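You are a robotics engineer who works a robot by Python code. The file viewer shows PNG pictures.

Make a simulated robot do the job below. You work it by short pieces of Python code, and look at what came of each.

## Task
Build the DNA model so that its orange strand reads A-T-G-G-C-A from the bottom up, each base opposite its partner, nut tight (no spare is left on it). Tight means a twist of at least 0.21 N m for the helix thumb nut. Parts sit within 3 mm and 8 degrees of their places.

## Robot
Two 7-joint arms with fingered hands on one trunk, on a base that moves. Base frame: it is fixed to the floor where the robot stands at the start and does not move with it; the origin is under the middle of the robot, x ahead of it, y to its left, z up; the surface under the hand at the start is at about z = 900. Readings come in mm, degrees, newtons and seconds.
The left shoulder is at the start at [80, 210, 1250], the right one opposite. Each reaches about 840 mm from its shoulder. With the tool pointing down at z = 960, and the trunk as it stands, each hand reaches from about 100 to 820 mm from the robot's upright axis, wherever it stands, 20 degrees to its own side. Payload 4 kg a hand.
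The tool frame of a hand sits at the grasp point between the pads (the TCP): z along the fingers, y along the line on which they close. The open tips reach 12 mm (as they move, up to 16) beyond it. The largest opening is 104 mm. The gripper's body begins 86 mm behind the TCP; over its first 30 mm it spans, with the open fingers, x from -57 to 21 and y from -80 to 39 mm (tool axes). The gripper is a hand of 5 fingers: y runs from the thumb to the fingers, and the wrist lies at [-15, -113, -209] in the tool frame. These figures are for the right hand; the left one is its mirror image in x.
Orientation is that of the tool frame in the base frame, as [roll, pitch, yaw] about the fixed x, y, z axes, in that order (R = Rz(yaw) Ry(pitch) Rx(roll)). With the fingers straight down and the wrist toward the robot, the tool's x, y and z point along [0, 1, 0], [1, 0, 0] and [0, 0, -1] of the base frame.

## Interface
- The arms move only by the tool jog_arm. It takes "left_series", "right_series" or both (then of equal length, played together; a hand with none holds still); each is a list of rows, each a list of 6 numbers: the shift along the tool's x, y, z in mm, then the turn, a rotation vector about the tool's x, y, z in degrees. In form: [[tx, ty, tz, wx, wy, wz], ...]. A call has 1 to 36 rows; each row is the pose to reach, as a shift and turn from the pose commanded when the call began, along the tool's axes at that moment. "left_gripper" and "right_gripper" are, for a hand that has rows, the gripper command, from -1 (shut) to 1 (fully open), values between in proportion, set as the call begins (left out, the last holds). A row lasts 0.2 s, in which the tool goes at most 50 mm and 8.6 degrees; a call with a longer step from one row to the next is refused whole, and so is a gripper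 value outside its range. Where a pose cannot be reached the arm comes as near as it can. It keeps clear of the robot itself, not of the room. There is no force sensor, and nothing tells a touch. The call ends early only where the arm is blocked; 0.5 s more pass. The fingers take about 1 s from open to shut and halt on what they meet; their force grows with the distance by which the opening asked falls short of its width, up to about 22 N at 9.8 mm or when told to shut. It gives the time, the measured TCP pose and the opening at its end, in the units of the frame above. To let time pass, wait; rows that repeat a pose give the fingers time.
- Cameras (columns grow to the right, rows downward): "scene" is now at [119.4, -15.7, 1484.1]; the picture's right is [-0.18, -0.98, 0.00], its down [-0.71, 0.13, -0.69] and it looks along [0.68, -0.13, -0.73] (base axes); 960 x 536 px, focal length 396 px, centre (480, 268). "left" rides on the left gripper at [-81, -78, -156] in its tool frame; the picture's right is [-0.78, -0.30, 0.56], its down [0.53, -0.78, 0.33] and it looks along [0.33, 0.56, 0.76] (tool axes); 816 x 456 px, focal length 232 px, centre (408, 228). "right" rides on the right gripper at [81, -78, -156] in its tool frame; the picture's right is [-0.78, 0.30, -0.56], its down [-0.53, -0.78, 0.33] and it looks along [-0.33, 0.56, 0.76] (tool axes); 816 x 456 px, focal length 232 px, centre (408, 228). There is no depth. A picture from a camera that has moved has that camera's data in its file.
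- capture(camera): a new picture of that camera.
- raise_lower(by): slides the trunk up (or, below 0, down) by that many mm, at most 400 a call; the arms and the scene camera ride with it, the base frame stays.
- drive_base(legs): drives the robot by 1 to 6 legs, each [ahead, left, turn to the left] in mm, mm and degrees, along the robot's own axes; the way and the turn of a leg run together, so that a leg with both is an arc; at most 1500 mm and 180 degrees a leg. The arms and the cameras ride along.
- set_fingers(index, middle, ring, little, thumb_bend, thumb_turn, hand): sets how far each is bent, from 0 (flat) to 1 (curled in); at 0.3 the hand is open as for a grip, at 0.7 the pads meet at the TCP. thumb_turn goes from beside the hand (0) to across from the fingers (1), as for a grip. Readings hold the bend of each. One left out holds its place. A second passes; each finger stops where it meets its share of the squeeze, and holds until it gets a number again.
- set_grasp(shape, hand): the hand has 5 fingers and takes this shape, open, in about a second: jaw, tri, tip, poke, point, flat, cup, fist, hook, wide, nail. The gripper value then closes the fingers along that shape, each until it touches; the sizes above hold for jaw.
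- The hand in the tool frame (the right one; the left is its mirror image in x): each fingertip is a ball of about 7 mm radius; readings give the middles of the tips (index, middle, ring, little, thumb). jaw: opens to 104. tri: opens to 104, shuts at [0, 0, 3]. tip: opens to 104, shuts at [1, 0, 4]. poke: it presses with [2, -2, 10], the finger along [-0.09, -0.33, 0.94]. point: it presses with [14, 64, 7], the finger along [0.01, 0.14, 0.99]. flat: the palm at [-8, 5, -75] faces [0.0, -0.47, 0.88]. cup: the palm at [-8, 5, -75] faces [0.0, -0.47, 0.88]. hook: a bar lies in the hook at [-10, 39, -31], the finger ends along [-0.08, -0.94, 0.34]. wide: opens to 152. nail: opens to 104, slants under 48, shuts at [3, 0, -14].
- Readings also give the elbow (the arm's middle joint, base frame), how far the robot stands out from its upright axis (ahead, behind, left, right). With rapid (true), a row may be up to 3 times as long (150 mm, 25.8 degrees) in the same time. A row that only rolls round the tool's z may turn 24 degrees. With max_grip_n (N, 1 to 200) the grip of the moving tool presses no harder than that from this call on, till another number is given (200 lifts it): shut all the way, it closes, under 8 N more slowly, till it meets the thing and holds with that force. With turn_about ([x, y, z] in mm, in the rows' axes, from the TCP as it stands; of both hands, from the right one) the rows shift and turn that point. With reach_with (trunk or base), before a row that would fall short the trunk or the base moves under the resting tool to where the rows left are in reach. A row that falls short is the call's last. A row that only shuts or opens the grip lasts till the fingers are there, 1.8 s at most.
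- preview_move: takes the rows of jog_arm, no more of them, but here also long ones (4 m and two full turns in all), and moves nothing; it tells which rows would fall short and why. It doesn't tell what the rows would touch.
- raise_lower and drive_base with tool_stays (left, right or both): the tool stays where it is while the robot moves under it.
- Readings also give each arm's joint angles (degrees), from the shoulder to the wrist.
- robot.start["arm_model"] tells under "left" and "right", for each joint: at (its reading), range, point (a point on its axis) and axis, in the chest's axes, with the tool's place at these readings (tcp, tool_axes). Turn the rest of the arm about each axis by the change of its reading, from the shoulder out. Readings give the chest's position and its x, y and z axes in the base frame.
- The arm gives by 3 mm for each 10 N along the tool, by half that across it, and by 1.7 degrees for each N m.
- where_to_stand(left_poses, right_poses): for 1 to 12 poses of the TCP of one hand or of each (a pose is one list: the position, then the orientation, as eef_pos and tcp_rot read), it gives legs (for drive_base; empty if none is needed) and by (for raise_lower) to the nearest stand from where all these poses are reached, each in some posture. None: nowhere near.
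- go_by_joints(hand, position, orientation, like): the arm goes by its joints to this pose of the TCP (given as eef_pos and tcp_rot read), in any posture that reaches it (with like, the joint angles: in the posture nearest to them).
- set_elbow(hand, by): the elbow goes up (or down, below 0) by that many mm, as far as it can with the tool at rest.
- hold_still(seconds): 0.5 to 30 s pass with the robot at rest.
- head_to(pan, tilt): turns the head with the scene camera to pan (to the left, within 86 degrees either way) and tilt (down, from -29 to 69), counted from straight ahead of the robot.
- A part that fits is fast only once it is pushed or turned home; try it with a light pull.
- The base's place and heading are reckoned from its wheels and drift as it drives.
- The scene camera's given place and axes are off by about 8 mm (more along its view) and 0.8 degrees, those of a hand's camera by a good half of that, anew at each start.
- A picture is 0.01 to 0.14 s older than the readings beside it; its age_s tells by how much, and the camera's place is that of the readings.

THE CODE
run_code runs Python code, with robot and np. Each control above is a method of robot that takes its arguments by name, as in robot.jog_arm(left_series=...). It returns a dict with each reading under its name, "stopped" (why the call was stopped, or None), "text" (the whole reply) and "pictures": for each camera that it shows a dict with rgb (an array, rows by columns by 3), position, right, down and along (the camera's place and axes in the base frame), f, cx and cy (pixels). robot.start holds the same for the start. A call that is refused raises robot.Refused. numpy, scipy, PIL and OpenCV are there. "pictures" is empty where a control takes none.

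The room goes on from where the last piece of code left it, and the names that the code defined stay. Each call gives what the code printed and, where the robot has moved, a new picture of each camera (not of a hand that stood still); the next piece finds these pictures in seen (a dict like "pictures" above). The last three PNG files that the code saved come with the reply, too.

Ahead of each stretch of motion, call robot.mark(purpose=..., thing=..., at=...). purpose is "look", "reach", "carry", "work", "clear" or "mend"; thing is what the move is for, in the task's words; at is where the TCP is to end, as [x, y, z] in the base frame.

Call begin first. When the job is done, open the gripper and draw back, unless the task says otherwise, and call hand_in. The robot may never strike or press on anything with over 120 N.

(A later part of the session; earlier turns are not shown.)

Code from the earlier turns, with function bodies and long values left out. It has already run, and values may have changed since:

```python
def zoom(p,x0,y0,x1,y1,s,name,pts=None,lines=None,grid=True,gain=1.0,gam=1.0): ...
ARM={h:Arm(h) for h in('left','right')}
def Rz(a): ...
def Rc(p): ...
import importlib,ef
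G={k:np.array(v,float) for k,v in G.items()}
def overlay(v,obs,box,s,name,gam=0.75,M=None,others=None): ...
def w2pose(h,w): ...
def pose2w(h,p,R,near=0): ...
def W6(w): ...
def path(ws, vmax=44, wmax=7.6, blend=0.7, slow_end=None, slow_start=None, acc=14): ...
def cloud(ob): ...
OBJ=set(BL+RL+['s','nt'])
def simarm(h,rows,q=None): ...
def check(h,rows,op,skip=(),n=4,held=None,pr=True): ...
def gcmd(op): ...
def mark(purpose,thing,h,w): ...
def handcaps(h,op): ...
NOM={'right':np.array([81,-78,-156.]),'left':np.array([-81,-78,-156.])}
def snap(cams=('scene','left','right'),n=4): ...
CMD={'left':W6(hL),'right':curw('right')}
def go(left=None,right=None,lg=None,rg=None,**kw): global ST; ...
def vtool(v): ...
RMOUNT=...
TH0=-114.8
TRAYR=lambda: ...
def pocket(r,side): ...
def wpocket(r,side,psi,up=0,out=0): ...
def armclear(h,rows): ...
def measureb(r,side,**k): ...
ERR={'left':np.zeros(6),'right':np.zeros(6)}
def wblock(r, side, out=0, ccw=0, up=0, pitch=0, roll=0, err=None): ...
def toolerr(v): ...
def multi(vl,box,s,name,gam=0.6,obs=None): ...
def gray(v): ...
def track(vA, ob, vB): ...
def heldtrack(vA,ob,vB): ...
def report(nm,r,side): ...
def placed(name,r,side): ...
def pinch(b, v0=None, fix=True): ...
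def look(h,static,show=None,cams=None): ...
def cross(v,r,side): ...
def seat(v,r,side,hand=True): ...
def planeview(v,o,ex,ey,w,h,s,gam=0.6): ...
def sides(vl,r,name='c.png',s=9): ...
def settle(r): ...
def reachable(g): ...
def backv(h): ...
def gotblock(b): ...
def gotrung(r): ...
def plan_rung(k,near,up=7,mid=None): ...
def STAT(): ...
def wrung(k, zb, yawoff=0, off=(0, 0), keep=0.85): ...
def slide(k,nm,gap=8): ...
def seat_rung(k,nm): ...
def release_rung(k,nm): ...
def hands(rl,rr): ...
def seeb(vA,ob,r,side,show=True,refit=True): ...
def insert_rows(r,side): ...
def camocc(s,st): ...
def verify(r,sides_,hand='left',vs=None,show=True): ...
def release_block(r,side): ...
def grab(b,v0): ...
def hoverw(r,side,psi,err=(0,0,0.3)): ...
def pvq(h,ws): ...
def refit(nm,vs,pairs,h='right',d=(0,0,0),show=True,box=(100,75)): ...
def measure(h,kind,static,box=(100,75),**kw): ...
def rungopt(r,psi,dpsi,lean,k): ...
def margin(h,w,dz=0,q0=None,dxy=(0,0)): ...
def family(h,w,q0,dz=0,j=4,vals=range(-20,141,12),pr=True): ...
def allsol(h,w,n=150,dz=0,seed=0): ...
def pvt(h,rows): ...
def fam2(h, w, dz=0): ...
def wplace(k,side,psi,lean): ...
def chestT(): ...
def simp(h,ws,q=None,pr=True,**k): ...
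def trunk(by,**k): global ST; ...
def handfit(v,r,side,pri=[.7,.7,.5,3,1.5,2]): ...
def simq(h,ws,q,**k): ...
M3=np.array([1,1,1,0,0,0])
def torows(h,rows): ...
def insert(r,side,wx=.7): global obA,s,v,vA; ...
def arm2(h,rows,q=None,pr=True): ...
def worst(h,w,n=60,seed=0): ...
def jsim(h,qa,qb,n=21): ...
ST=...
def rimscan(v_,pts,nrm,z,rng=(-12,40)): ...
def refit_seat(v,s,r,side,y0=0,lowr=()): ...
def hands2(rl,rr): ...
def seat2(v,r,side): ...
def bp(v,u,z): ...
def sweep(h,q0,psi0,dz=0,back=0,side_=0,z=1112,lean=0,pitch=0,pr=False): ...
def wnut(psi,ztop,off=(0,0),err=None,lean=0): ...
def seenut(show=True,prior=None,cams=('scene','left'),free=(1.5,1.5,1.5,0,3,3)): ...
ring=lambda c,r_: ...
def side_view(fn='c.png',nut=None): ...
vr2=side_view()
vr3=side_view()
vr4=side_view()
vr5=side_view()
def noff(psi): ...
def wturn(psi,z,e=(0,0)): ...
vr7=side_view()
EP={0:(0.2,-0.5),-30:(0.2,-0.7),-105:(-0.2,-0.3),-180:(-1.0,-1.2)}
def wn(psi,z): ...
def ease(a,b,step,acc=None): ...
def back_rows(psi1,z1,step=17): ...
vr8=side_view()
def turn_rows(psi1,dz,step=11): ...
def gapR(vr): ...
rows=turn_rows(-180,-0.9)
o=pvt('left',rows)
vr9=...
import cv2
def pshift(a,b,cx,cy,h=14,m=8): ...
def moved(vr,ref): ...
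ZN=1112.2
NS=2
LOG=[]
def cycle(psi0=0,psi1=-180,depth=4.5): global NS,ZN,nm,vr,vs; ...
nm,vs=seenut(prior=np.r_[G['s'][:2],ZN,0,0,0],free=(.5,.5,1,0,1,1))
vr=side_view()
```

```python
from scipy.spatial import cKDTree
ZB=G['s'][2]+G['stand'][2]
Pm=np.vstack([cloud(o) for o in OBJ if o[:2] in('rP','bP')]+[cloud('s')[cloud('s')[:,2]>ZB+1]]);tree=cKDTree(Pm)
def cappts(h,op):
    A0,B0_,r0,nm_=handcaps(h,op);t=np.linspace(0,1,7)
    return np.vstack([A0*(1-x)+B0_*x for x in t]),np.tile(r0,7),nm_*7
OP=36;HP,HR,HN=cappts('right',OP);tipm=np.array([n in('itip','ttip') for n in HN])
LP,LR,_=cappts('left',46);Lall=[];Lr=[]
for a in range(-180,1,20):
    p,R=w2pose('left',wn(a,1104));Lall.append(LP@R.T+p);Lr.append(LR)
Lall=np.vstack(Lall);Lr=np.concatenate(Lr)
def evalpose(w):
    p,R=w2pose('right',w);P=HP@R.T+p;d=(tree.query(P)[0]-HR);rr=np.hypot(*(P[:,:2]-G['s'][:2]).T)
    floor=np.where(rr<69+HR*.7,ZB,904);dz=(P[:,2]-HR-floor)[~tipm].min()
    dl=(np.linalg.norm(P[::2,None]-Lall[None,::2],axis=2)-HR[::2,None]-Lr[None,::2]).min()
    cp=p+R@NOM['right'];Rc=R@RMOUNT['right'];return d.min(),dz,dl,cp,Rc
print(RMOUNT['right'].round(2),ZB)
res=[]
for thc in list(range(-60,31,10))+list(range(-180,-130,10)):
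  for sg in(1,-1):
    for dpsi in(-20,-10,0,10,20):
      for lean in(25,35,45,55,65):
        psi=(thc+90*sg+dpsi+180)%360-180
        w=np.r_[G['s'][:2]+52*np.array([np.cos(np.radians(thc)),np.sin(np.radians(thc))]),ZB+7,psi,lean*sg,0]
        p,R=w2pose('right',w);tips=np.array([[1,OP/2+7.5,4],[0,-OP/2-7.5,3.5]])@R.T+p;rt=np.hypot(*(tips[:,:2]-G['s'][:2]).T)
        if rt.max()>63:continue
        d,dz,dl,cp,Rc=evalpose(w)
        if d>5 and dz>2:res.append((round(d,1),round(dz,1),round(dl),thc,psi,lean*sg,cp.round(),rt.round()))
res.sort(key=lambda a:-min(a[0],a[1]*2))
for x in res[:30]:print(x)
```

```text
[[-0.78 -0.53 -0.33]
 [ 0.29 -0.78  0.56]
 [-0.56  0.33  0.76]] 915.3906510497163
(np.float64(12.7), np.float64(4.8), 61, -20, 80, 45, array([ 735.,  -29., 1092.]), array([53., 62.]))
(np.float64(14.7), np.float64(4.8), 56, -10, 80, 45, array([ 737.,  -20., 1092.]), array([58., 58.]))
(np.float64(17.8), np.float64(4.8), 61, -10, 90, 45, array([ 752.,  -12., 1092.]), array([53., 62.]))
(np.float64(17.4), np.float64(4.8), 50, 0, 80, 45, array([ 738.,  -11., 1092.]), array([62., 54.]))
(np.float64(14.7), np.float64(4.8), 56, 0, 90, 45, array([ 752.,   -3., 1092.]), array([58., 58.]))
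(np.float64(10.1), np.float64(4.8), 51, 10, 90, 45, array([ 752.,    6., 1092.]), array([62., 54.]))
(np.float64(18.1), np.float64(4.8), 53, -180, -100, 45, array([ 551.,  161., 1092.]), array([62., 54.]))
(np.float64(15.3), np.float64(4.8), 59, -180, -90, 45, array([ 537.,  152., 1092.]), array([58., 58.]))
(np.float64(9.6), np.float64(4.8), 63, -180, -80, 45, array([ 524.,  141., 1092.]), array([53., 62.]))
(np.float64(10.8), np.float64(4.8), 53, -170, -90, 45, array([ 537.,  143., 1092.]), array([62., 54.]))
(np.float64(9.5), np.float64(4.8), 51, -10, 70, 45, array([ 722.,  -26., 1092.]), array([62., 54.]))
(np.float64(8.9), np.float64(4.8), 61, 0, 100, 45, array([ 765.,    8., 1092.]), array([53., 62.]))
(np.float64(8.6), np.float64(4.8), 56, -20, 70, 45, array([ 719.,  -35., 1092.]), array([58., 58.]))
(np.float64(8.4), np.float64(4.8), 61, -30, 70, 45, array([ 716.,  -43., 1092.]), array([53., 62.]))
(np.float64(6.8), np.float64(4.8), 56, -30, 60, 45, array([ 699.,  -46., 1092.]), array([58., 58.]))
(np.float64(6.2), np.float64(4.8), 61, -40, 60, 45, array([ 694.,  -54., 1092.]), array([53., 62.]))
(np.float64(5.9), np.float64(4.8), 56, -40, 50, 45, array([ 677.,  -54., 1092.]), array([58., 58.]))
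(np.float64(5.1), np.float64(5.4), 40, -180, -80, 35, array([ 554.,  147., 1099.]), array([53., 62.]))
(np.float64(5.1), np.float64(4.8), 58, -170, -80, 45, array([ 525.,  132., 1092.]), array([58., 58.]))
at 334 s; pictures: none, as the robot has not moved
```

```python
cR=CMD['right'].copy()
def wfoot(thc,psi,lean=45,r_=52,dz=0,pitch=0):return np.r_[G['s'][:2]+r_*np.array([np.cos(np.radians(thc)),np.sin(np.radians(thc))]),ZB+7+dz,psi,lean,pitch]
for thc,psi in[(-20,80),(-10,80),(-10,70),(-20,70),(-30,70),(-30,60),(-40,60)]:
    w=wfoot(thc,psi);out=np.r_[np.cos(np.radians(thc)),np.sin(np.radians(thc)),0,0,0,0]
    ws=[cR,w+out*110+[0,-30,70,0,0,0],w+out*40+[0,0,16,0,0,0],w+[0,0,8,0,0,0]]
    print(thc,psi,pvq('right',ws[1:]));simq('right',ws,np.array(ST['right_joint angles']))
    rR=path(ws);check('right',rR,OP,n=4)
    p,R=w2pose('right',w);cp=p+R@NOM['right'];Rc=R@RMOUNT['right'];x=Rc.T@(np.r_[G['s'][:2],1093]-cp);print('  nut in picture',(232*x[:2]/x[2]+[408,228]).round(),x[2].round())
```

```text
-20 80 joint 4 at its end (1 |18.0
  n 15 err 58.4 marg 1.0 min|q6| 68 max step 23 end [-27.  70. -72.   3. 120. -95. -62.] [ 523. -145. 1177.]
right 15 rows; near: [('rP2', (7.2, 'thumb', 14)), ('s', (8.7, 'ttip', 14)), ('rP3', (17.5, 'palm', 14)), ('table', (18.7, 'ttip', 14))] ; ik err 58.4 8.5 q [-27.  70. -72.   3. 120. -95. -62.]
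  nut in picture [189. -13.] 80.0
-10 80 joint 4 at its end (1 |20.0
  n 15 err 62.5 marg 1.0 min|q6| 68 max step 23 end [-28.  70. -72.   3. 120. -95. -61.] [ 523. -141. 1178.]
right 15 rows; near: [('rP2', (9.0, 'thumb', 14)), ('s', (9.5, 'ttip', 13)), ('rP3', (14.9, 'palm', 14)), ('table', (18.7, 'ttip', 14))] ; ik err 62.5 9.2 q [-28.  70. -72.   3. 120. -95. -61.]
  nut in picture [164.  -7.] 75.0
-10 70 joint 4 at its end (1 |10.0
  n 15 err 44.7 marg 1.0 min|q6| 68 max step 30 end [-26.  69. -71.   3. 122. -90. -57.] [ 521. -150. 1172.]
right 15 rows; near: [('rP2', (3.9, 'thumb', 14)), ('s', (9.3, 'ttip', 14)), ('rP3', (17.3, 'palm', 14)), ('table', (18.7, 'ttip', 14))] ; ik err 44.7 6.7 q [-26.  69. -71.   3. 122. -90. -57.]
  nut in picture [139.  -1.] 70.0
-20 70 joint 4 at its end (1 |40.0
  n 14 err 41.3 marg 1.0 min|q6| 68 max step 34 end [-25.  69. -72.   3. 123. -91. -58.] [ 521. -154. 1172.]
right 14 rows; near: [('rP2', (3.4, 'thumb', 13)), ('s', (9.5, 'ttip', 12)), ('rP1', (16.3, 'thumb', 13)), ('rP3', (17.4, 'palm', 13))] ; ik err 41.3 6.1 q [-25.  69. -72.   3. 123. -91. -58.]
  nut in picture [164.  -7.] 75.0
-30 70 joint 4 at its end (1 |33.0
  n 14 err 35.6 marg 1.0 min|q6| 68 max step 30 end [-24.  68. -73.   3. 123. -92. -58.] [ 520. -158. 1171.]
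right 14 rows; near: [('rP2', (3.8, 'thumb', 13)), ('s', (8.7, 'ttip', 13)), ('rP1', (14.5, 'thumb', 13)), ('rP3', (15.6, 'palm', 13))] ; ik err 35.6 5.3 q [-24.  68. -73.   3. 123. -92. -58.]
  nut in picture [189. -13.] 80.0
-30 60 joint 4 at its end (1 |18.0
  n 14 err 17.2 marg 1.0 min|q6| 68 max step 24 end [-10.  63. -75.  28. 121. -79. -44.] [ 499. -225. 1148.]
right 14 rows; near: [('rP2', (2.3, 'thumb', 13)), ('s', (9.5, 'ttip', 12)), ('rP1', (10.2, 'thumb', 13)), ('bP1o', (16.0, 'thumb', 13))] ; ik err 17.2 2.6 q [-10.  63. -75.  28. 121. -79. -44.]
  nut in picture [164.  -7.] 75.0
-40 60 joint 4 at its end (1 |33.0
  n 13 err 10.8 marg 1.0 min|q6| 68 max step 34 end [ -7.  63. -76.  31. 122. -78. -43.] [ 494. -236. 1146.]
right 13 rows; near: [('rP2', (5.9, 'thumb', 12)), ('s', (8.7, 'ttip', 12)), ('rP1', (9.9, 'thumb', 12)), ('bP1o', (15.1, 'thumb', 12))] ; ik err 10.8 1.6 q [ -7.  63. -76.  31. 122. -78. -43.]
  nut in picture [189. -13.] 80.0
at 334 s; pictures: scene
```

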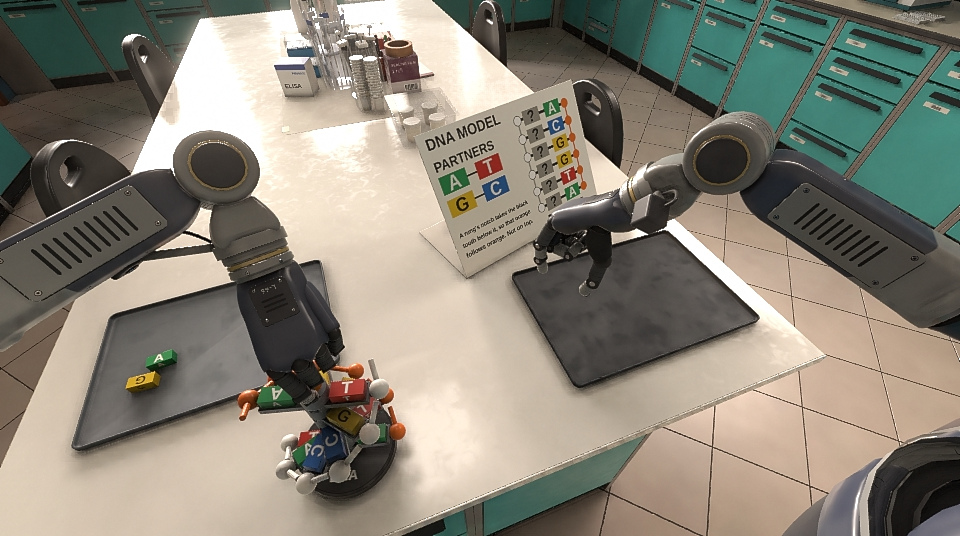

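```python
rng_=np.random.default_rng(1);res=[];c_,Rch=chestT();qR=np.array(ST['right_joint angles'])
CP={op:cappts('right',op) for op in(4,30)}
import time;t0=time.time()
for it in range(9000):
    op=rng_.choice([4,30]);HP,HR,HN=CP[op];tipm=np.array([n in('itip','ttip') for n in HN])
    thc=rng_.choice([rng_.uniform(-185,-130),rng_.uniform(-60,0)]);psi=rng_.uniform(-60,150);lean=rng_.uniform(-60,55);pitch=0 if op==30 else rng_.uniform(-30,30)
    w=wfoot(thc,psi,lean,56 if op==4 else 52,0,pitch);p,R=w2pose('right',w);tips=np.array([[1,op/2+7.5,4],[0,-op/2-7.5,3.5]])@R.T+p
    w[2]+=ZB+7-tips[:,2].min();p,R=w2pose('right',w);rt=np.hypot(*(tips[:,:2]-G['s'][:2]).T)
    if (rt.max() if op==30 else rt[tips[:,2].argmin()])>62:continue
    P=HP@R.T+p;d=(tree.query(P)[0]-HR).min()
    if d<7:continue
    d,dz,dl,cp,Rc=evalpose(w)
    if dz<3 or dl<25:continue
    q,e,er,pt=ARM['right'].ik(Rch.T@(p-c_),Rch.T@R,qR,it=80,marg=8)
    if e>.5 or er>.3:continue
    x=Rc.T@(np.r_[G['s'][:2],1093]-cp)
    res.append((round(d,1),round(dz,1),round(dl),op,round(thc),w.round(),q.round(),(232*x[:2]/x[2]+[408,228]).round(),cp.round()))
    if time.time()-t0>60:break
res.sort(key=lambda a:-min(a[0],a[1]*2.5));print(it,len(res))
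for x in res[:14]:print(x)
print();[print(x) for x in res if x[3]==30][:0]
```

```text
8999 19
(np.float64(14.4), np.float64(10.0), 107, np.int64(4), -182, array([588.,  77., 926., -58.,  38., -25.]), array([  53.,  -12., -133.,   84.,  -80.,  -86.,  122.]), array([370.,  17.]), array([ 483.,  182., 1052.]))
(np.float64(12.7), np.float64(7.9), 90, np.int64(4), -177, array([589.,  72., 926., 121., -55.,  16.]), array([  28.,   58., -117.,  107.,   44.,  -25.,  -74.]), array([576., 446.]), array([472., -78., 970.]))
(np.float64(12.7), np.float64(8.4), 106, np.int64(4), -179, array([588.,  74., 927., -46.,  39., -29.]), array([  43.,    1., -130.,   91.,  -74.,  -81.,  122.]), array([384.,  32.]), array([ 456.,  158., 1043.]))
(np.float64(12.0), np.float64(4.5), 71, np.int64(30), -40, array([684.,  41., 923.,  55.,  50.,   0.]), array([ -6.,  61., -76.,  29., 125., -77., -41.]), array([166.,  15.]), array([ 697.,  -62., 1087.]))
(np.float64(11.0), np.float64(4.6), 65, np.int64(30), -33, array([688.,  47., 923.,  56.,  49.,   0.]), array([ -8.,  61., -76.,  28., 124., -77., -42.]), array([152.,  14.]), array([ 699.,  -55., 1089.]))
(np.float64(10.8), np.float64(4.5), 66, np.int64(30), -37, array([686.,  43., 923.,  50.,  49.,   0.]), array([ -1.,  59., -77.,  39., 122., -70., -35.]), array([148.,  18.]), array([ 687.,  -60., 1088.]))
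(np.float64(10.6), np.float64(4.6), 70, np.int64(30), -40, array([684.,  41., 923.,  65.,  48.,   0.]), array([-18.,  65., -76.,  11., 127., -88., -53.]), array([193.,  -1.]), array([ 710.,  -56., 1090.]))
(np.float64(9.7), np.float64(4.5), 60, np.int64(30), -29, array([690.,  50., 923.,  46.,  49.,   0.]), array([  1.,  57., -77.,  42., 120., -66., -32.]), array([118.,  28.]), array([ 685.,  -54., 1088.]))
(np.float64(9.0), np.float64(4.7), 69, np.int64(30), -48, array([679.,  36., 923.,  56.,  47.,   0.]), array([ -3.,  61., -77.,  34., 123., -76., -41.]), array([190.,  -2.]), array([ 688.,  -63., 1090.]))
(np.float64(8.9), np.float64(10.4), 86, np.int64(4), -162, array([591.,  57., 925.,  93., -42., -23.]), array([  44.,   50., -125.,  104.,   54.,   -3.,  -54.]), array([582., 254.]), array([429., -47., 955.]))
(np.float64(17.3), np.float64(3.5), 79, np.int64(4), -26, array([695.,  50., 923.,  44.,  54.,  -4.]), array([  1.,  55., -73.,  38., 125., -68., -37.]), array([129.,  48.]), array([ 687.,  -71., 1076.]))
(np.float64(8.5), np.float64(6.3), 88, np.int64(4), -165, array([590.,  61., 927., 124., -54.,  21.]), array([  27.,   60., -116.,  109.,   44.,  -29.,  -77.]), array([570., 456.]), array([479., -90., 981.]))
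(np.float64(8.2), np.float64(4.6), 56, np.int64(30), -29, array([690.,  49., 923.,  46.,  48.,   0.]), array([  2.,  57., -77.,  44., 119., -65., -31.]), array([120.,  22.]), array([ 682.,  -52., 1089.]))
(np.float64(8.1), np.float64(11.8), 109, np.int64(4), -174, array([589.,  69., 926., -55.,  39., -20.]), array([  52.,   -5., -134.,   91.,  -71.,  -84.,  122.]), array([347.,   3.]), array([ 481.,  156., 1063.]))

(np.float64(12.0), np.float64(4.5), 71, np.int64(30), -40, array([684.,  41., 923.,  55.,  50.,   0.]), array([ -6.,  61., -76.,  29., 125., -77., -41.]), array([166.,  15.]), array([ 697.,  -62., 1087.]))
(np.float64(11.0), np.float64(4.6), 65, np.int64(30), -33, array([688.,  47., 923.,  56.,  49.,   0.]), array([ -8.,  61., -76.,  28., 124., -77., -42.]), array([152.,  14.]), array([ 699.,  -55., 1089.]))
(np.float64(10.8), np.float64(4.5), 66, np.int64(30), -37, array([686.,  43., 923.,  50.,  49.,   0.]), array([ -1.,  59., -77.,  39., 122., -70., -35.]), array([148.,  18.]), array([ 687.,  -60., 1088.]))
(np.float64(10.6), np.float64(4.6), 70, np.int64(30), -40, array([684.,  41., 923.,  65.,  48.,   0.]), array([-18.,  65., -76.,  11., 127., -88., -53.]), array([193.,  -1.]), array([ 710.,  -56., 1090.]))
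(np.float64(9.7), np.float64(4.5), 60, np.int64(30), -29, array([690.,  50., 923.,  46.,  49.,   0.]), array([  1.,  57., -77.,  42., 120., -66., -32.]), array([118.,  28.]), array([ 685.,  -54., 1088.]))
(np.float64(9.0), np.float64(4.7), 69, np.int64(30), -48, array([679.,  36., 923.,  56.,  47.,   0.]), array([ -3.,  61., -77.,  34., 123., -76., -41.]), array([190.,  -2.]), array([ 688.,  -63., 1090.]))
(np.float64(8.2), np.float64(4.6), 56, np.int64(30), -29, array([690.,  49., 923.,  46.,  48.,   0.]), array([  2.,  57., -77.,  44., 119., -65., -31.]), array([120.,  22.]), array([ 682.,  -52., 1089.]))
(np.float64(8.0), np.float64(3.9), 74, np.int64(30), -45, array([681.,  38., 923.,  46.,  52.,   0.]), array([  3.,  57., -77.,  42., 122., -69., -33.]), array([154.,  28.]), array([ 682.,  -70., 1085.]))
(np.float64(9.3), np.float64(3.2), 80, np.int64(30), -50, array([678.,  35., 923.,  50.,  52.,   0.]), array([ -0.,  58., -77.,  37., 124., -73., -37.]), array([172.,  25.]), array([ 687.,  -74., 1084.]))
at 334 s; pictures: none, as the robot has not moved
```

```python
best=[]
for op in(22,30):
  HP,HR,HN=cappts('right',op);tipm=np.array([n in('itip','ttip') for n in HN])
  for thc in(-42,-36,-30,-24):
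    for psi in(46,50,54):
      for lean in(48,50):
        for r_ in(54,57):
          w=wfoot(thc,psi,lean,r_);p,R=w2pose('right',w);tips=np.array([[1,op/2+7.5,4],[0,-op/2-7.5,3.5]])@R.T+p;rt=np.hypot(*(tips[:,:2]-G['s'][:2]).T)
          if rt.max()>63:continue
          d,dz,dl,cp,Rc=evalpose(w);x=Rc.T@(np.r_[G['s'][:2],1093]-cp)
          best.append((round(d,1),round(dz,1),round(dl),op,thc,psi,lean,r_,rt.round(),(232*x[:2]/x[2]+[408,228]).round(),(tips[:,2]-ZB-7).round(1)))
best.sort(key=lambda a:-a[0])
for x in best[:10]:print(x)
_,_,_,OP,thc,psi,lean,r_=best[0][:8]
wF=wfoot(thc,psi,lean,r_);out=np.r_[np.cos(np.radians(psi-90)),np.sin(np.radians(psi-90)),0,0,0,0];eR=np.array([-0.5,4,1.5,0,0,0])
ws=[cR,wF+out*100+[-45,-35,75,-6,-8,0],wF+out*22+[0,0,14,0,0,0]-eR]
print(pvq('right',ws[1:]),pvq('right',ws[1:]+[wF-eR-[0,0,5,0,0,0]]));simq('right',ws+[wF],np.array(ST['right_joint angles']))
rR=path(ws,slow_end=(15,10));check('right',rR,OP,n=7);print(arm2('right',rR,pr=False));hands([CMD['left']],rR)
check('right',path([ws[-1]+eR,wF+[0,0,6,0,0,0],wF]),OP,n=7)
```

```text
(np.float64(17.3), np.float64(4.1), 77, 22, -42, 54, 50, 57, array([58., 62.]), array([160.,  19.]), array([ 0.3, -0.2]))
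(np.float64(17.3), np.float64(4.1), 74, 22, -36, 54, 50, 57, array([59., 60.]), array([145.,  23.]), array([ 0.3, -0.2]))
(np.float64(17.3), np.float64(4.3), 74, 30, -36, 54, 50, 57, array([61., 61.]), array([145.,  23.]), array([ 0.3, -0.2]))
(np.float64(16.8), np.float64(4.1), 72, 22, -36, 50, 50, 57, array([61., 59.]), array([135.,  27.]), array([ 0.3, -0.2]))
(np.float64(16.8), np.float64(4.3), 72, 30, -36, 50, 50, 57, array([62., 60.]), array([135.,  27.]), array([ 0.3, -0.2]))
(np.float64(15.6), np.float64(4.1), 70, 22, -30, 54, 50, 57, array([61., 58.]), array([130.,  28.]), array([ 0.3, -0.2]))
(np.float64(15.3), np.float64(4.1), 68, 22, -30, 50, 50, 57, array([63., 57.]), array([120.,  31.]), array([ 0.3, -0.2]))
(np.float64(15.0), np.float64(4.3), 75, 30, -42, 50, 50, 57, array([60., 62.]), array([150.,  22.]), array([ 0.3, -0.2]))
(np.float64(14.9), np.float64(4.1), 75, 22, -42, 50, 50, 57, array([59., 61.]), array([150.,  22.]), array([ 0.3, -0.2]))
(np.float64(14.8), np.float64(4.2), 72, 22, -42, 54, 48, 57, array([58., 62.]), array([164.,   8.]), array([ 0.2, -0.2]))
ok ok
  n 12 err 0.1 marg 24.0 min|q6| 67 max step 13 end [ -5.  60. -75.  29. 124. -77. -41.] [ 486. -241. 1135.]
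right 13 rows; near: [('s', (15.6, 'itip', 12)), ('table', (18.0, 'lit', 12)), ('rP2', (24.5, 'idx', 9)), ('rP1', (25.3, 'thumb', 12)), ('bP1o', (33.8, 'ttip', 12)), ('trayL', (41.7, 'ring', 12)), ('bP2o', (41.9, 'idx', 10))] ; ik err 0.1 0.0 q [ -8.  64. -74.  21. 125. -82. -44.]
[134.8   95.91]
hand to hand [261 247 227 204 183 169 157 140 126 119 115 112 110]
right 3 rows; near: [('s', (2.6, 'ttip', 2)), ('table', (5.5, 'lit', 2)), ('rP1', (15.2, 'thumb', 1)), ('rP2', (17.3, 'palm', 2)), ('bP1o', (20.5, 'thumb', 1)), ('rP0', (28.5, 'thumb', 1)), ('bP0o', (35.3, 'ttip', 2))] ; ik err 0.1 0.0 q [ -5.  61. -76.  29. 125. -77. -41.]
at 334 s; pictures: scene
```

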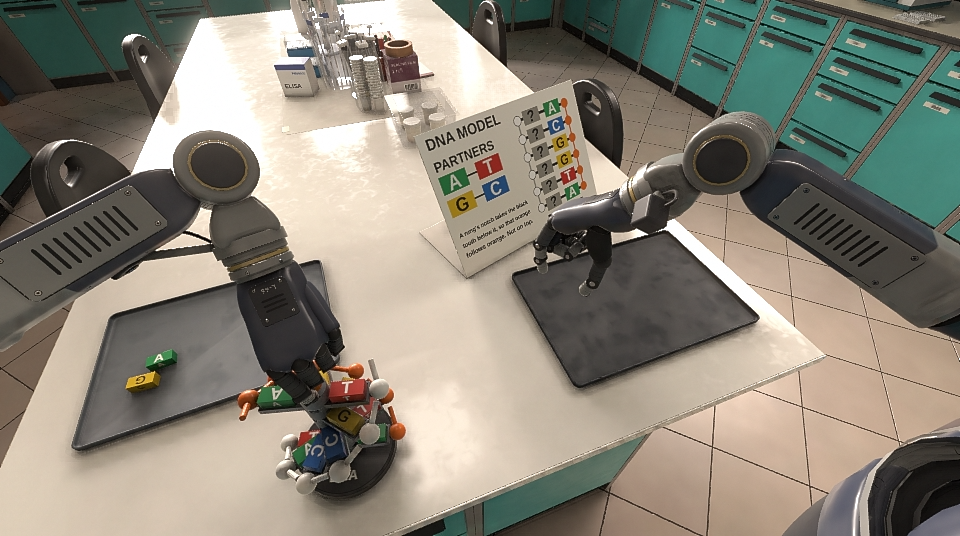

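```python
OP=30;wF=wfoot(-36,52,48,55);out=np.r_[np.cos(np.radians(-38)),np.sin(np.radians(-38)),0,0,0,0]
ws=[cR,wF+out*100+[-45,-35,75,-6,-8,0],wF+out*10+[0,0,12,0,0,0]-eR]
rR=path(ws,slow_end=(20,10));o_=check('right',rR,OP,n=40,pr=False);print(o_[:6],[x for x in o_ if x[0] in('card','trayR')]);o=pvt('right',rR);print(o)
rL=back_rows(0,ZN-4.3-0.8);hands(rL,rR)
if 'every row is in reach' in o[0] and o_[0][1][0]>8:
    mark('reach','stand','right',rR[-1]);go(left=rL,right=[cR]+list(rR),lg=gcmd(46),rg=gcmd(OP))
    (vr,),_=look('right',STAT());ERR['right']=toolerr(vr);print(pose2w('right',*vtool(vr),52)-wF,ST['right_fingertips'])
    overlay(vr,['s']+[o for o in OBJ if o[:2]=='rP'],(60,0,560,400),2,'a.png')
```

```text
[('s', (9.9, 'ttip', 12)), ('rP1', (15.2, 'thumb', 11)), ('table', (18.2, 'lit', 12)), ('rP2', (20.1, 'thumb', 12)), ('bP1o', (22.8, 'thumb', 12)), ('rP0', (31.7, 'thumb', 12))] [('card', (123.1, 'forearm', 12)), ('trayR', (153.1, 'forearm', 12))]
({'every row is in reach': ''}, 13)
hand to hand [260 243 216 186 164 151 143 131 106  94  93  97 101 104]
left t 339.1 at [ 645.3   74.7 1107.    -0.2   -0.     0.1] err [ 0.3  0.6  1.7 -0.2 -0.   0.1] width 46.3 q [  41.  102.  -84.  134.   68. -101.  112.]
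right t 339.1 at [699.9  37.  933.   51.4  48.    0.1] err [ 2.6  4.6  0.1 -0.6  0.   0.1] width 30.0 q [ -3.  61. -75.  35. 122. -74. -37.]
Traceback (most recent call last):
  File "code224", line 7, in <module>
    (vr,),_=look('right',STAT());ERR['right']=toolerr(vr);print(pose2w('right',*vtool(vr),52)-wF,ST['right_fingertips'])
            ~~~~^^^^^^^^^^^^^^^^
  File "code56", line 3, in look
    vs=snap(cams or (h,));pairs=[]
  File "code31", line 12, in snap
    p=avg(cam,n);v=mkview(cam[0].upper()+str(NV[0]),cam,p,None,ST);v['occ']=occl(ST,cam);v['st']={k:x for k,x in ST.items() if k!='pictures'};v['cmd']={h:CMD[h].copy() for h in CMD};fixview(v);out.append(v)
                   ~~~~~~^^^^^^^^^^^^^^^^^^^^^^^^^^^^^^^^^^^^^^^^^
  File "code17", line 13, in mkview
    v=dict(id=id,cam=cam,p=np.array(p['position'],float),R=Rc(p),f=p['f'],cx=p['cx'],cy=p['cy'],img=p['rgb'],odo=odo,rgb=p['rgb'])
                                                           ~~^^^
TypeError: 'numpy.ndarray' object is not callable
at 339 s; pictures: scene, right, left
```

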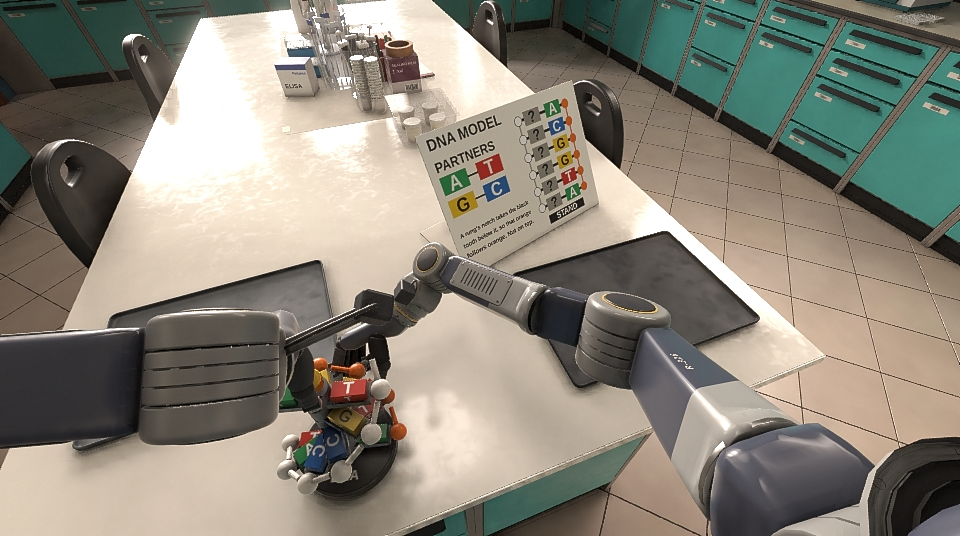

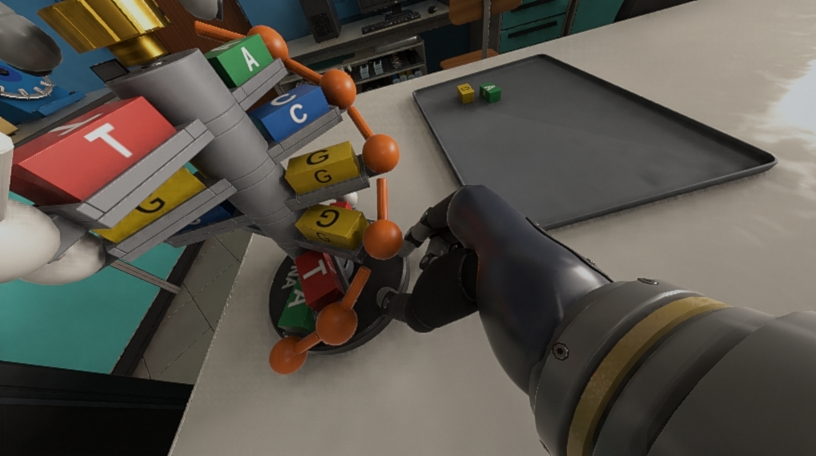

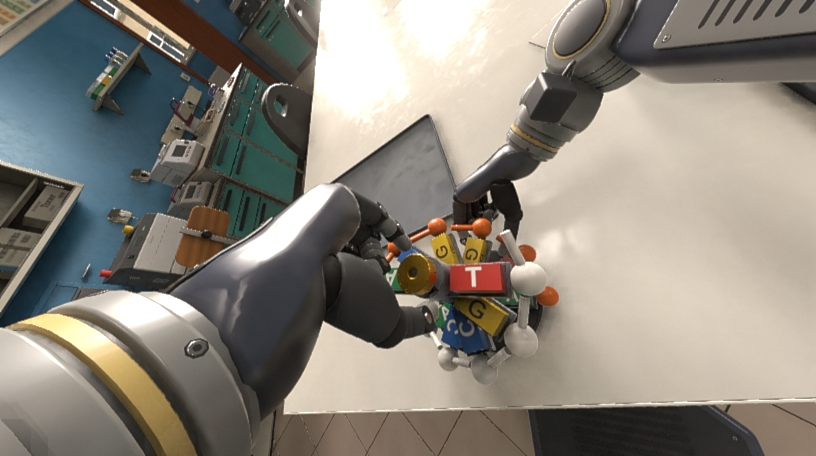

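```python
import linecache,re
src=''.join(''.join(linecache.getlines('code%d'%i)) for i in range(1,30))
m=re.search(r'(def Rc\(.*\n(?:    .*\n)*|Rc=lambda.*\n)',src);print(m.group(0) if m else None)
if m:exec(m.group(0))
(vr,),_=look('right',STAT());ERR['right']=toolerr(vr);print(pose2w('right',*vtool(vr),52)-wF,ST['right_fingertips'])
overlay(vr,['s']+[o for o in OBJ if o[:2]=='rP'],(0,0,500,400),2,'a.png');zoom(vr,40,0,200,100,7,'b.png',gam=.6)
```

```text
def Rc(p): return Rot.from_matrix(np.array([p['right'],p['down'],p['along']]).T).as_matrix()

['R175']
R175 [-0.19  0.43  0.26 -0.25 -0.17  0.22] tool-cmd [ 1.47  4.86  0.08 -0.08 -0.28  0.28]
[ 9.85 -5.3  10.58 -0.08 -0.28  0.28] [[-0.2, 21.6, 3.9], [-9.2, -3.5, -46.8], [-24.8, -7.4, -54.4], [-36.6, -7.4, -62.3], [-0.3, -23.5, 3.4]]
at 339 s; pictures: a.png, b.png
```

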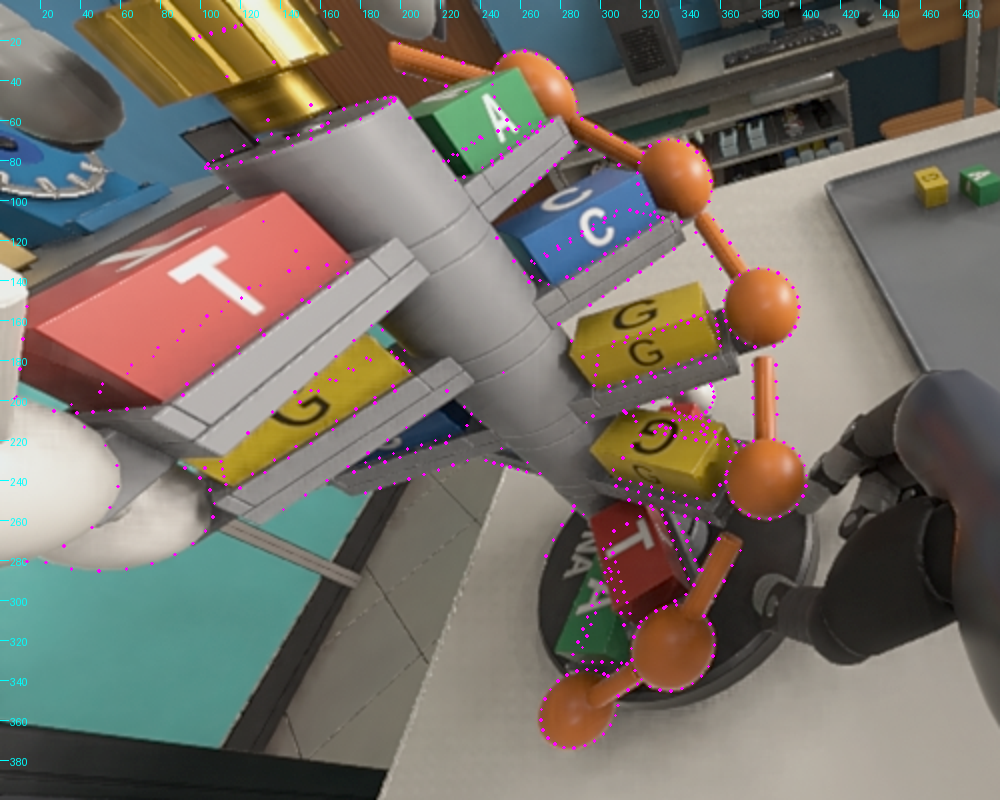

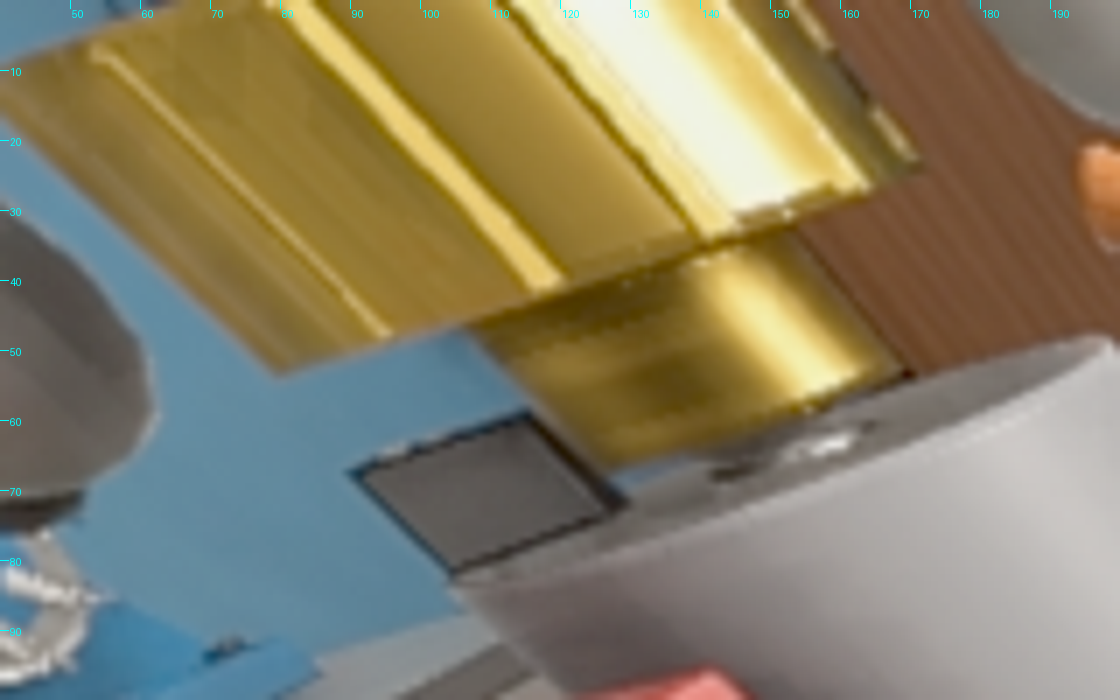

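```python
cR=CMD['right'].copy();wE=wF-ERR['right']*M3
rR=[(cR+wE+[0,0,5,0,0,0])/2,wE+[0,0,4,0,0,0],wE+[0,0,1,0,0,0],wE+[0,0,-1.5,0,0,0],wE+[0,0,-4,0,0,0]]
o=pvt('right',rR);print(o)
mark('work','stand','right',rR[-1]);go(right=rR)
(vr,),_=look('right',STAT());print(pose2w('right',*vtool(vr),52)-wF,ST['right_fingertips'])
zoom(vr,330,180,500,350,5,'a.png',gam=.55)
def gapview(vr,fn='b.png',g=None):
    cp=ef.campose(vr,G);th_=np.radians(np.arange(0,361,5));rg_=lambda z,r_:[ef.pj(vr,cp,np.r_[G['s'][:2],z]+r_*np.array([np.cos(a),np.sin(a),0])) for a in th_]
    u=ef.pj(vr,cp,np.r_[G['s'][:2],1091]);zoom(vr,u[0]-70,0,u[0]+60,u[1]+25,9,fn,gam=.6,lines=None if g is None else [rg_(1091,18),rg_(1091,8),rg_(1091+g,8),rg_(1091+g+6,15.3)]);print(u,ef.pj(vr,cp,np.r_[G['s'][:2],1092])-u)
gapview(vr,g=1.5)
```

```text
({'every row is in reach': ''}, 5)
right t 340.8 at [691.1  41.1 926.8  51.9  48.2  -0.5] err [ 3.7  3.4  8.5 -0.1  0.2 -0.5] width 30.4 q [ -2.  60. -75.  36. 121. -73. -37.]
['R176']
R176 [-0.79 -0.37  0.78 -0.31 -0.03  0.19] tool-cmd [ 2.44  3.46  8.11  0.05  0.   -0.18]
[ 0.97 -1.39  4.04  0.05  0.   -0.18] [[0.7, 22.4, 4.7], [-9.2, -3.5, -46.8], [-24.8, -7.4, -54.4], [-36.6, -7.4, -62.3], [2.0, -23.9, 2.7]]
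[157.66  39.74] [-2.64 -3.26]
at 341 s; pictures: scene, right, a.png, b.png
```

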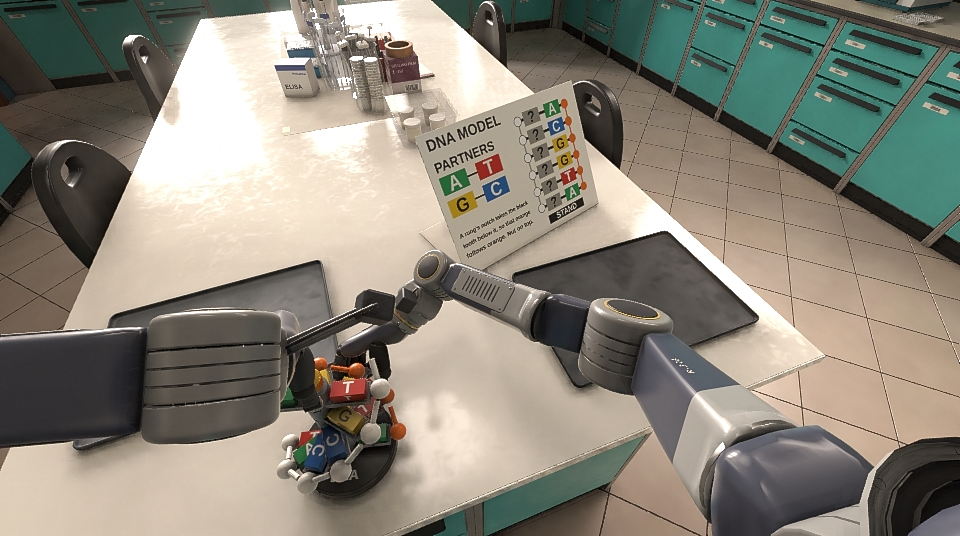

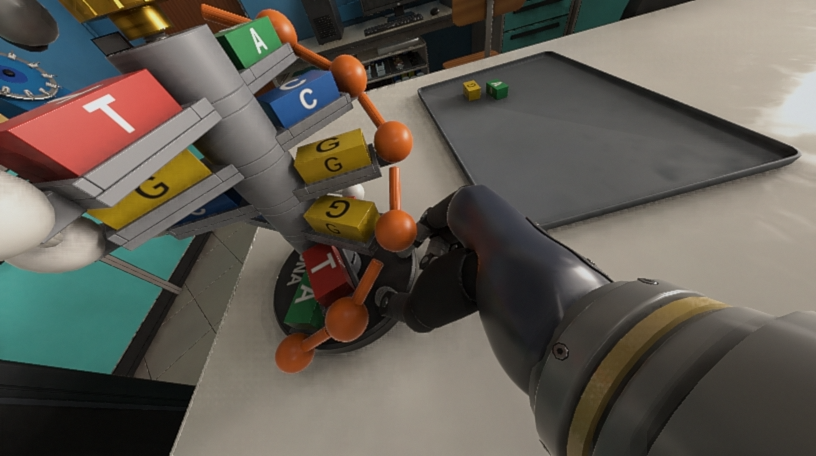

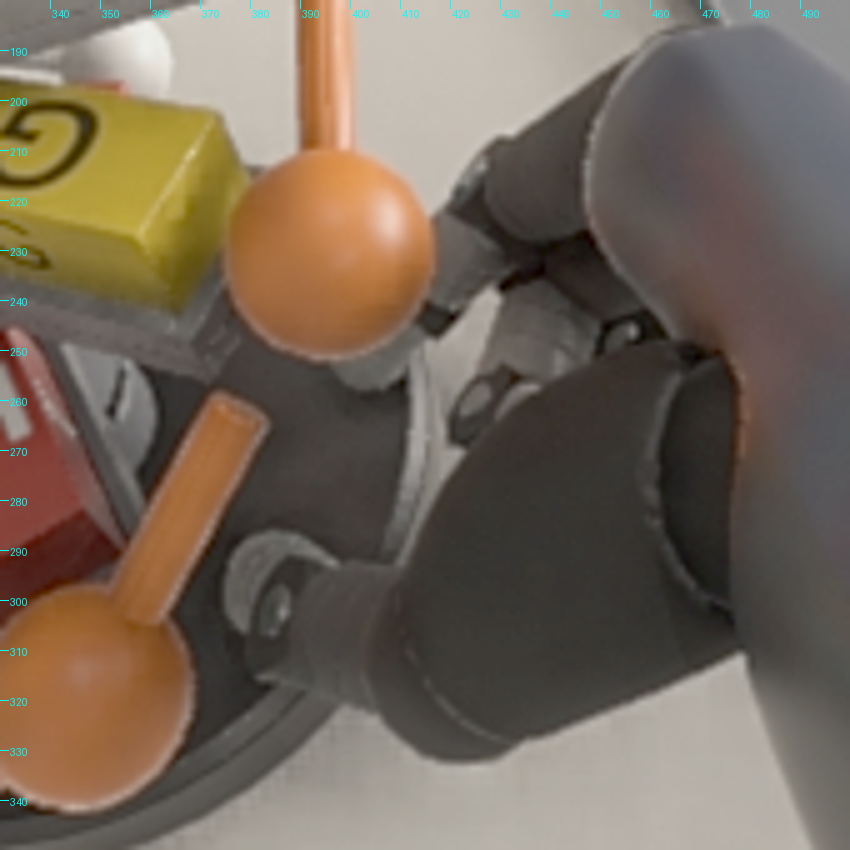

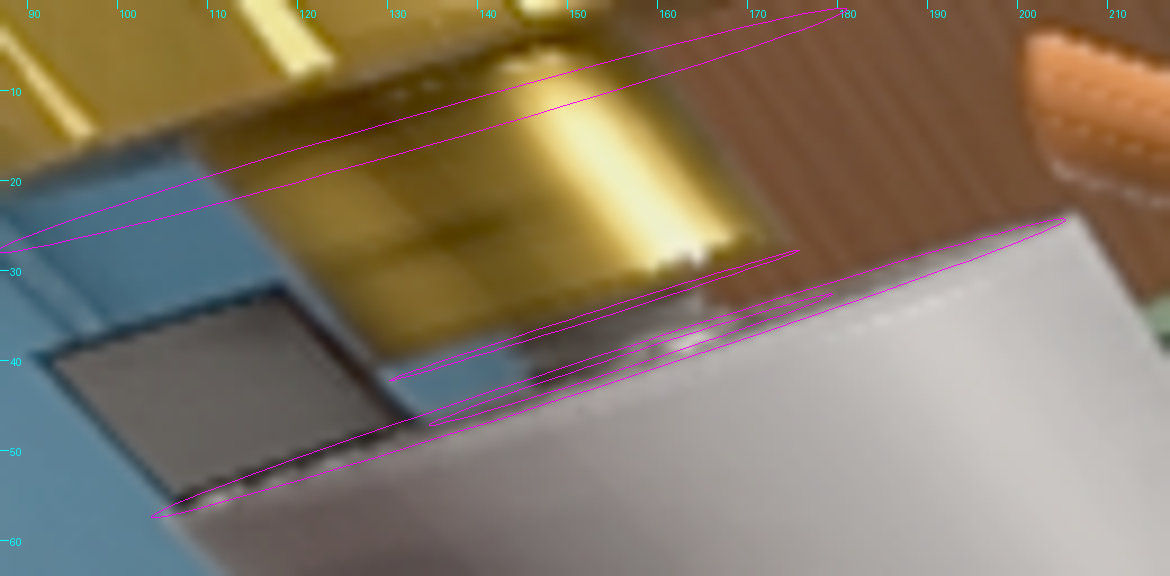

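```python
(v,),_=look('left',STAT());e=pose2w('left',*vtool(v),0)-np.r_[G['s'][:2],ZN,0,0,0];print('grip off nut',e[:3].round(1))
rows=turn_rows(-180,-0.6);cR=CMD['right'].copy()
mark('work','thumb nut','left',rows[-1]);go(left=rows,right=[cR,cR+[0,0,1.5,0,0,0],cR+[0,0,3,0,0,0]],lg=-1);ZN-=.6;NS+=1
(vr,),_=look('right',STAT());print(pose2w('right',*vtool(vr),52)-wF);gapview(vr,g=1.5);vF=vr
```

```text
['L177']
L177 [-0.08  0.77  0.12  0.05 -0.21  0.07] tool-cmd [-0.88  0.63 -0.38 -0.03  0.05 -0.11]
grip off nut [-0.3 -0.2 -5.5]
left t 346.3 at [ 646.    76.3 1105.1 -180.    -0.    -0.3] err [-0.5  0.4  0.4  0.  -0.  -0.3] width 23.7 q [  40.   91.  -84.   89.  127. -106. -102.]
right t 346.3 at [690.4  41.5 925.9  51.5  47.9  -0.7] err [ 3.   3.8  4.6 -0.5 -0.1 -0.7] width 30.4 q [ -2.  59. -75.  37. 121. -72. -37.]
['R178']
R178 [-0.11 -0.35 -0.07 -0.21 -0.06  0.28] tool-cmd [ 2.39  4.09  4.2  -0.18 -0.25 -0.5 ]
[ 0.93 -0.77  3.13 -0.18 -0.25 -0.5 ]
[156.83  35.25] [-2.67 -3.34]
at 346 s; pictures: scene, left, b.png
```

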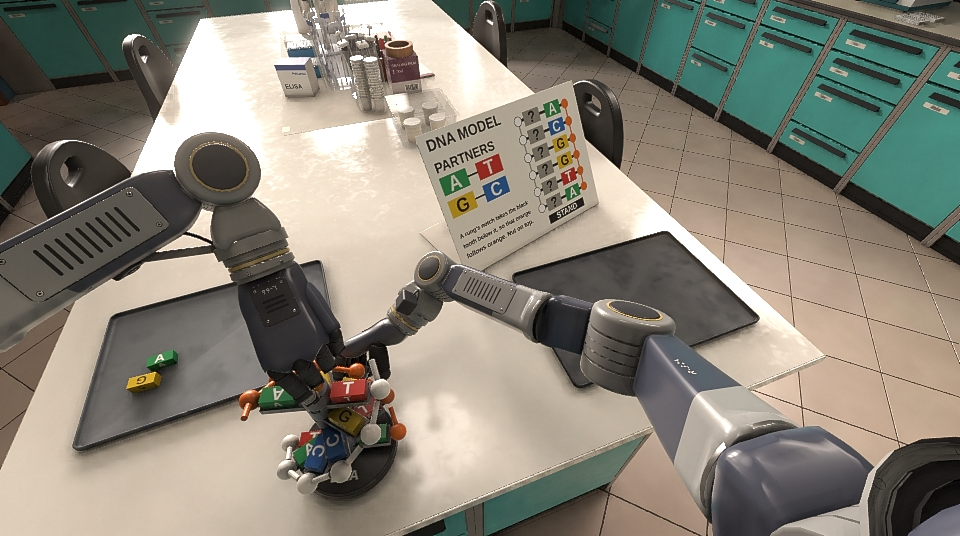

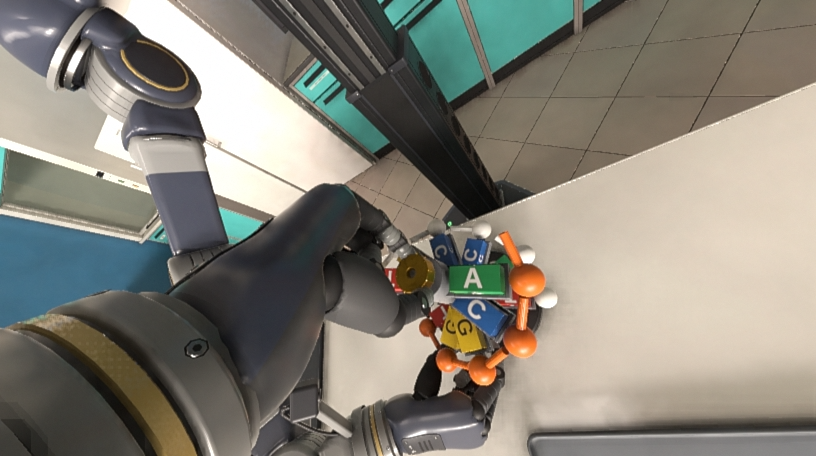

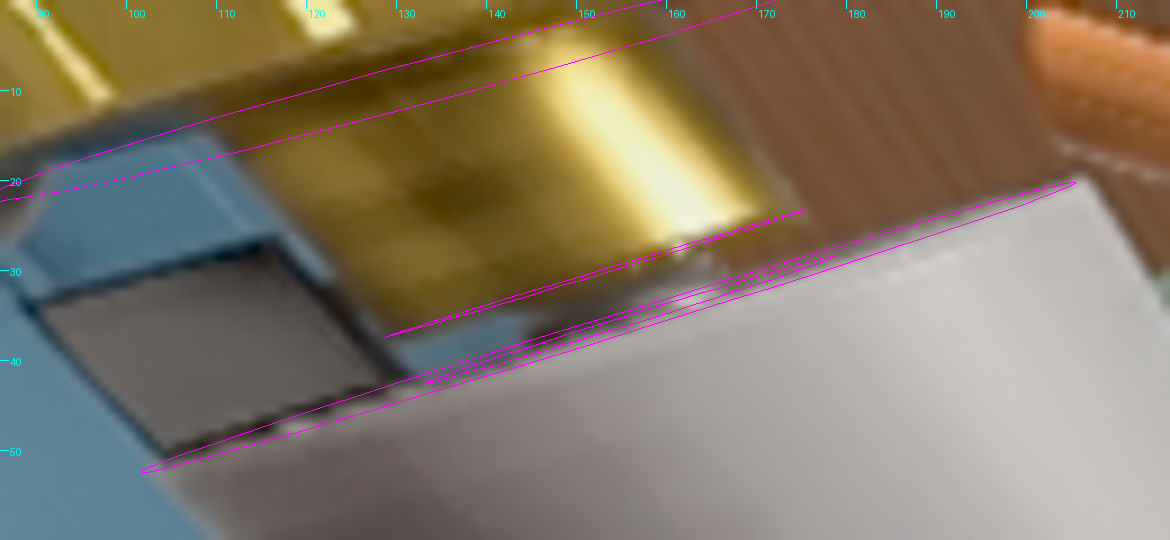

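```python
def standyaw(vr):
    # yaw of each rung against nominal, from the right camera and the head camera
    out=[]
    for k_ in range(6):
        o='rP%d'%k_;G['rX']=W6(G[o]).copy();oth=[x for x in OBJ if x!=o]+['rX']
        ef.fit(G,[(vr,'rX')],{'rX':([.3,.3,.5,4,.3,.3],G['rX'].copy())},rads=(5,3,1.5),others=oth,verbose=False);out.append(round((G['rX'][3]-TH0-36*k_+180)%360-180,1))
    return out
def cyc(psi0=0,psi1=-180,depth=4.8,fn='b.png',step=11,**kw):
    global ZN,NS,vr
    rows=back_rows(psi0,ZN-depth-0.4);mark('reach','thumb nut','left',rows[-1]);go(left=rows,lg=gcmd(46))
    if ST['stopped']:return False
    (v,),_=look('left',STAT());e=pose2w('left',*vtool(v),psi0)-np.r_[G['s'][:2],ZN,psi0,0,0];print('grip off nut',e[:3].round(1))
    if np.hypot(e[0],e[1])>2.5 or abs(e[2]+depth)>1.8:return False
    dz=-0.6*(psi0-psi1)/180;rows=turn_rows(psi1,dz,step);mark('work','thumb nut','left',rows[-1]);go(left=rows,lg=-1,**kw);ZN+=dz;NS+=1
    (vr,),_=look('right',STAT());gapview(vr,fn);sh=[pshift(vF,vr,*u_).round(1) for u_ in((470,90),(395,230),(295,352),(350,70))];print(NS,sh)
    return not ST['stopped'] and max(abs(x-sh[0]).max() for x in sh)<4
if cyc(fn='a.png'):print(cyc())
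print(standyaw(vr))
```

```text
left t 350.4 at [ 643.3   72.5 1104.5    0.     0.3   -0.3] err [-1.7 -1.6 -0.1  0.   0.3 -0.3] width 45.7 q [  41.  103.  -85.  134.   69. -100.  114.]
['L179']
L179 [ 0.21  0.83 -0.49  0.12 -0.04  0.05] tool-cmd [-1.08  0.09 -0.26  0.08  0.09 -0.2 ]
grip off nut [-0.5 -0.7 -5.5]
left t 355.8 at [ 644.7   76.5 1104.8 -179.9    0.1   -0.3] err [-1.8  0.6  0.8  0.1  0.1 -0.3] width 23.8 q [  40.   91.  -84.   89.  127. -106. -102.]
['R180']
R180 [-0.39 -0.4  -0.25 -0.2  -0.12  0.2 ] tool-cmd [ 2.25  4.13  4.7  -0.11 -0.21 -0.44]
[158.11  37.09] [-2.65 -3.31]
7 [array([ 0.2, -0. ]), array([0.2, 0.4]), array([ 0.7, -0.1]), array([0.4, 0.5])]
left t 359.9 at [ 644.1   73.9 1103.     0.1    0.3   -0.2] err [-0.9 -0.2 -1.   0.1  0.3 -0.2] width 47.0 q [  41.  103.  -86.  134.   68. -100.  114.]
['L181']
L181 [ 0.49 -0.4   1.4  -0.12 -0.14  0.04] tool-cmd [ 0.16 -0.04  0.55  0.24  0.35 -0.35]
grip off nut [ 0.8 -0.8 -4.6]
left t 365.1 at [ 645.2   75.6 1104.  -180.2   -0.1   -0.4] err [-1.3 -0.3  0.6 -0.2 -0.1 -0.4] width 24.3 q [  40.   91.  -85.   89.  127. -105. -102.]
['R182']
R182 [-0.14 -0.28 -0.25 -0.15 -0.09  0.27] tool-cmd [ 2.28  4.48  4.61 -0.07 -0.14 -0.49]
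[157.83  37.09] [-2.65 -3.32]
8 [array([0.4, 0.1]), array([0.1, 0.7]), array([0.1, 1. ]), array([0.5, 0.5])]
True
[np.float64(-1.2), np.float64(-1.6), np.float64(0.6), np.float64(0.9), np.float64(0.7), np.float64(-2.3)]
at 365 s; pictures: scene, a.png, b.png
```

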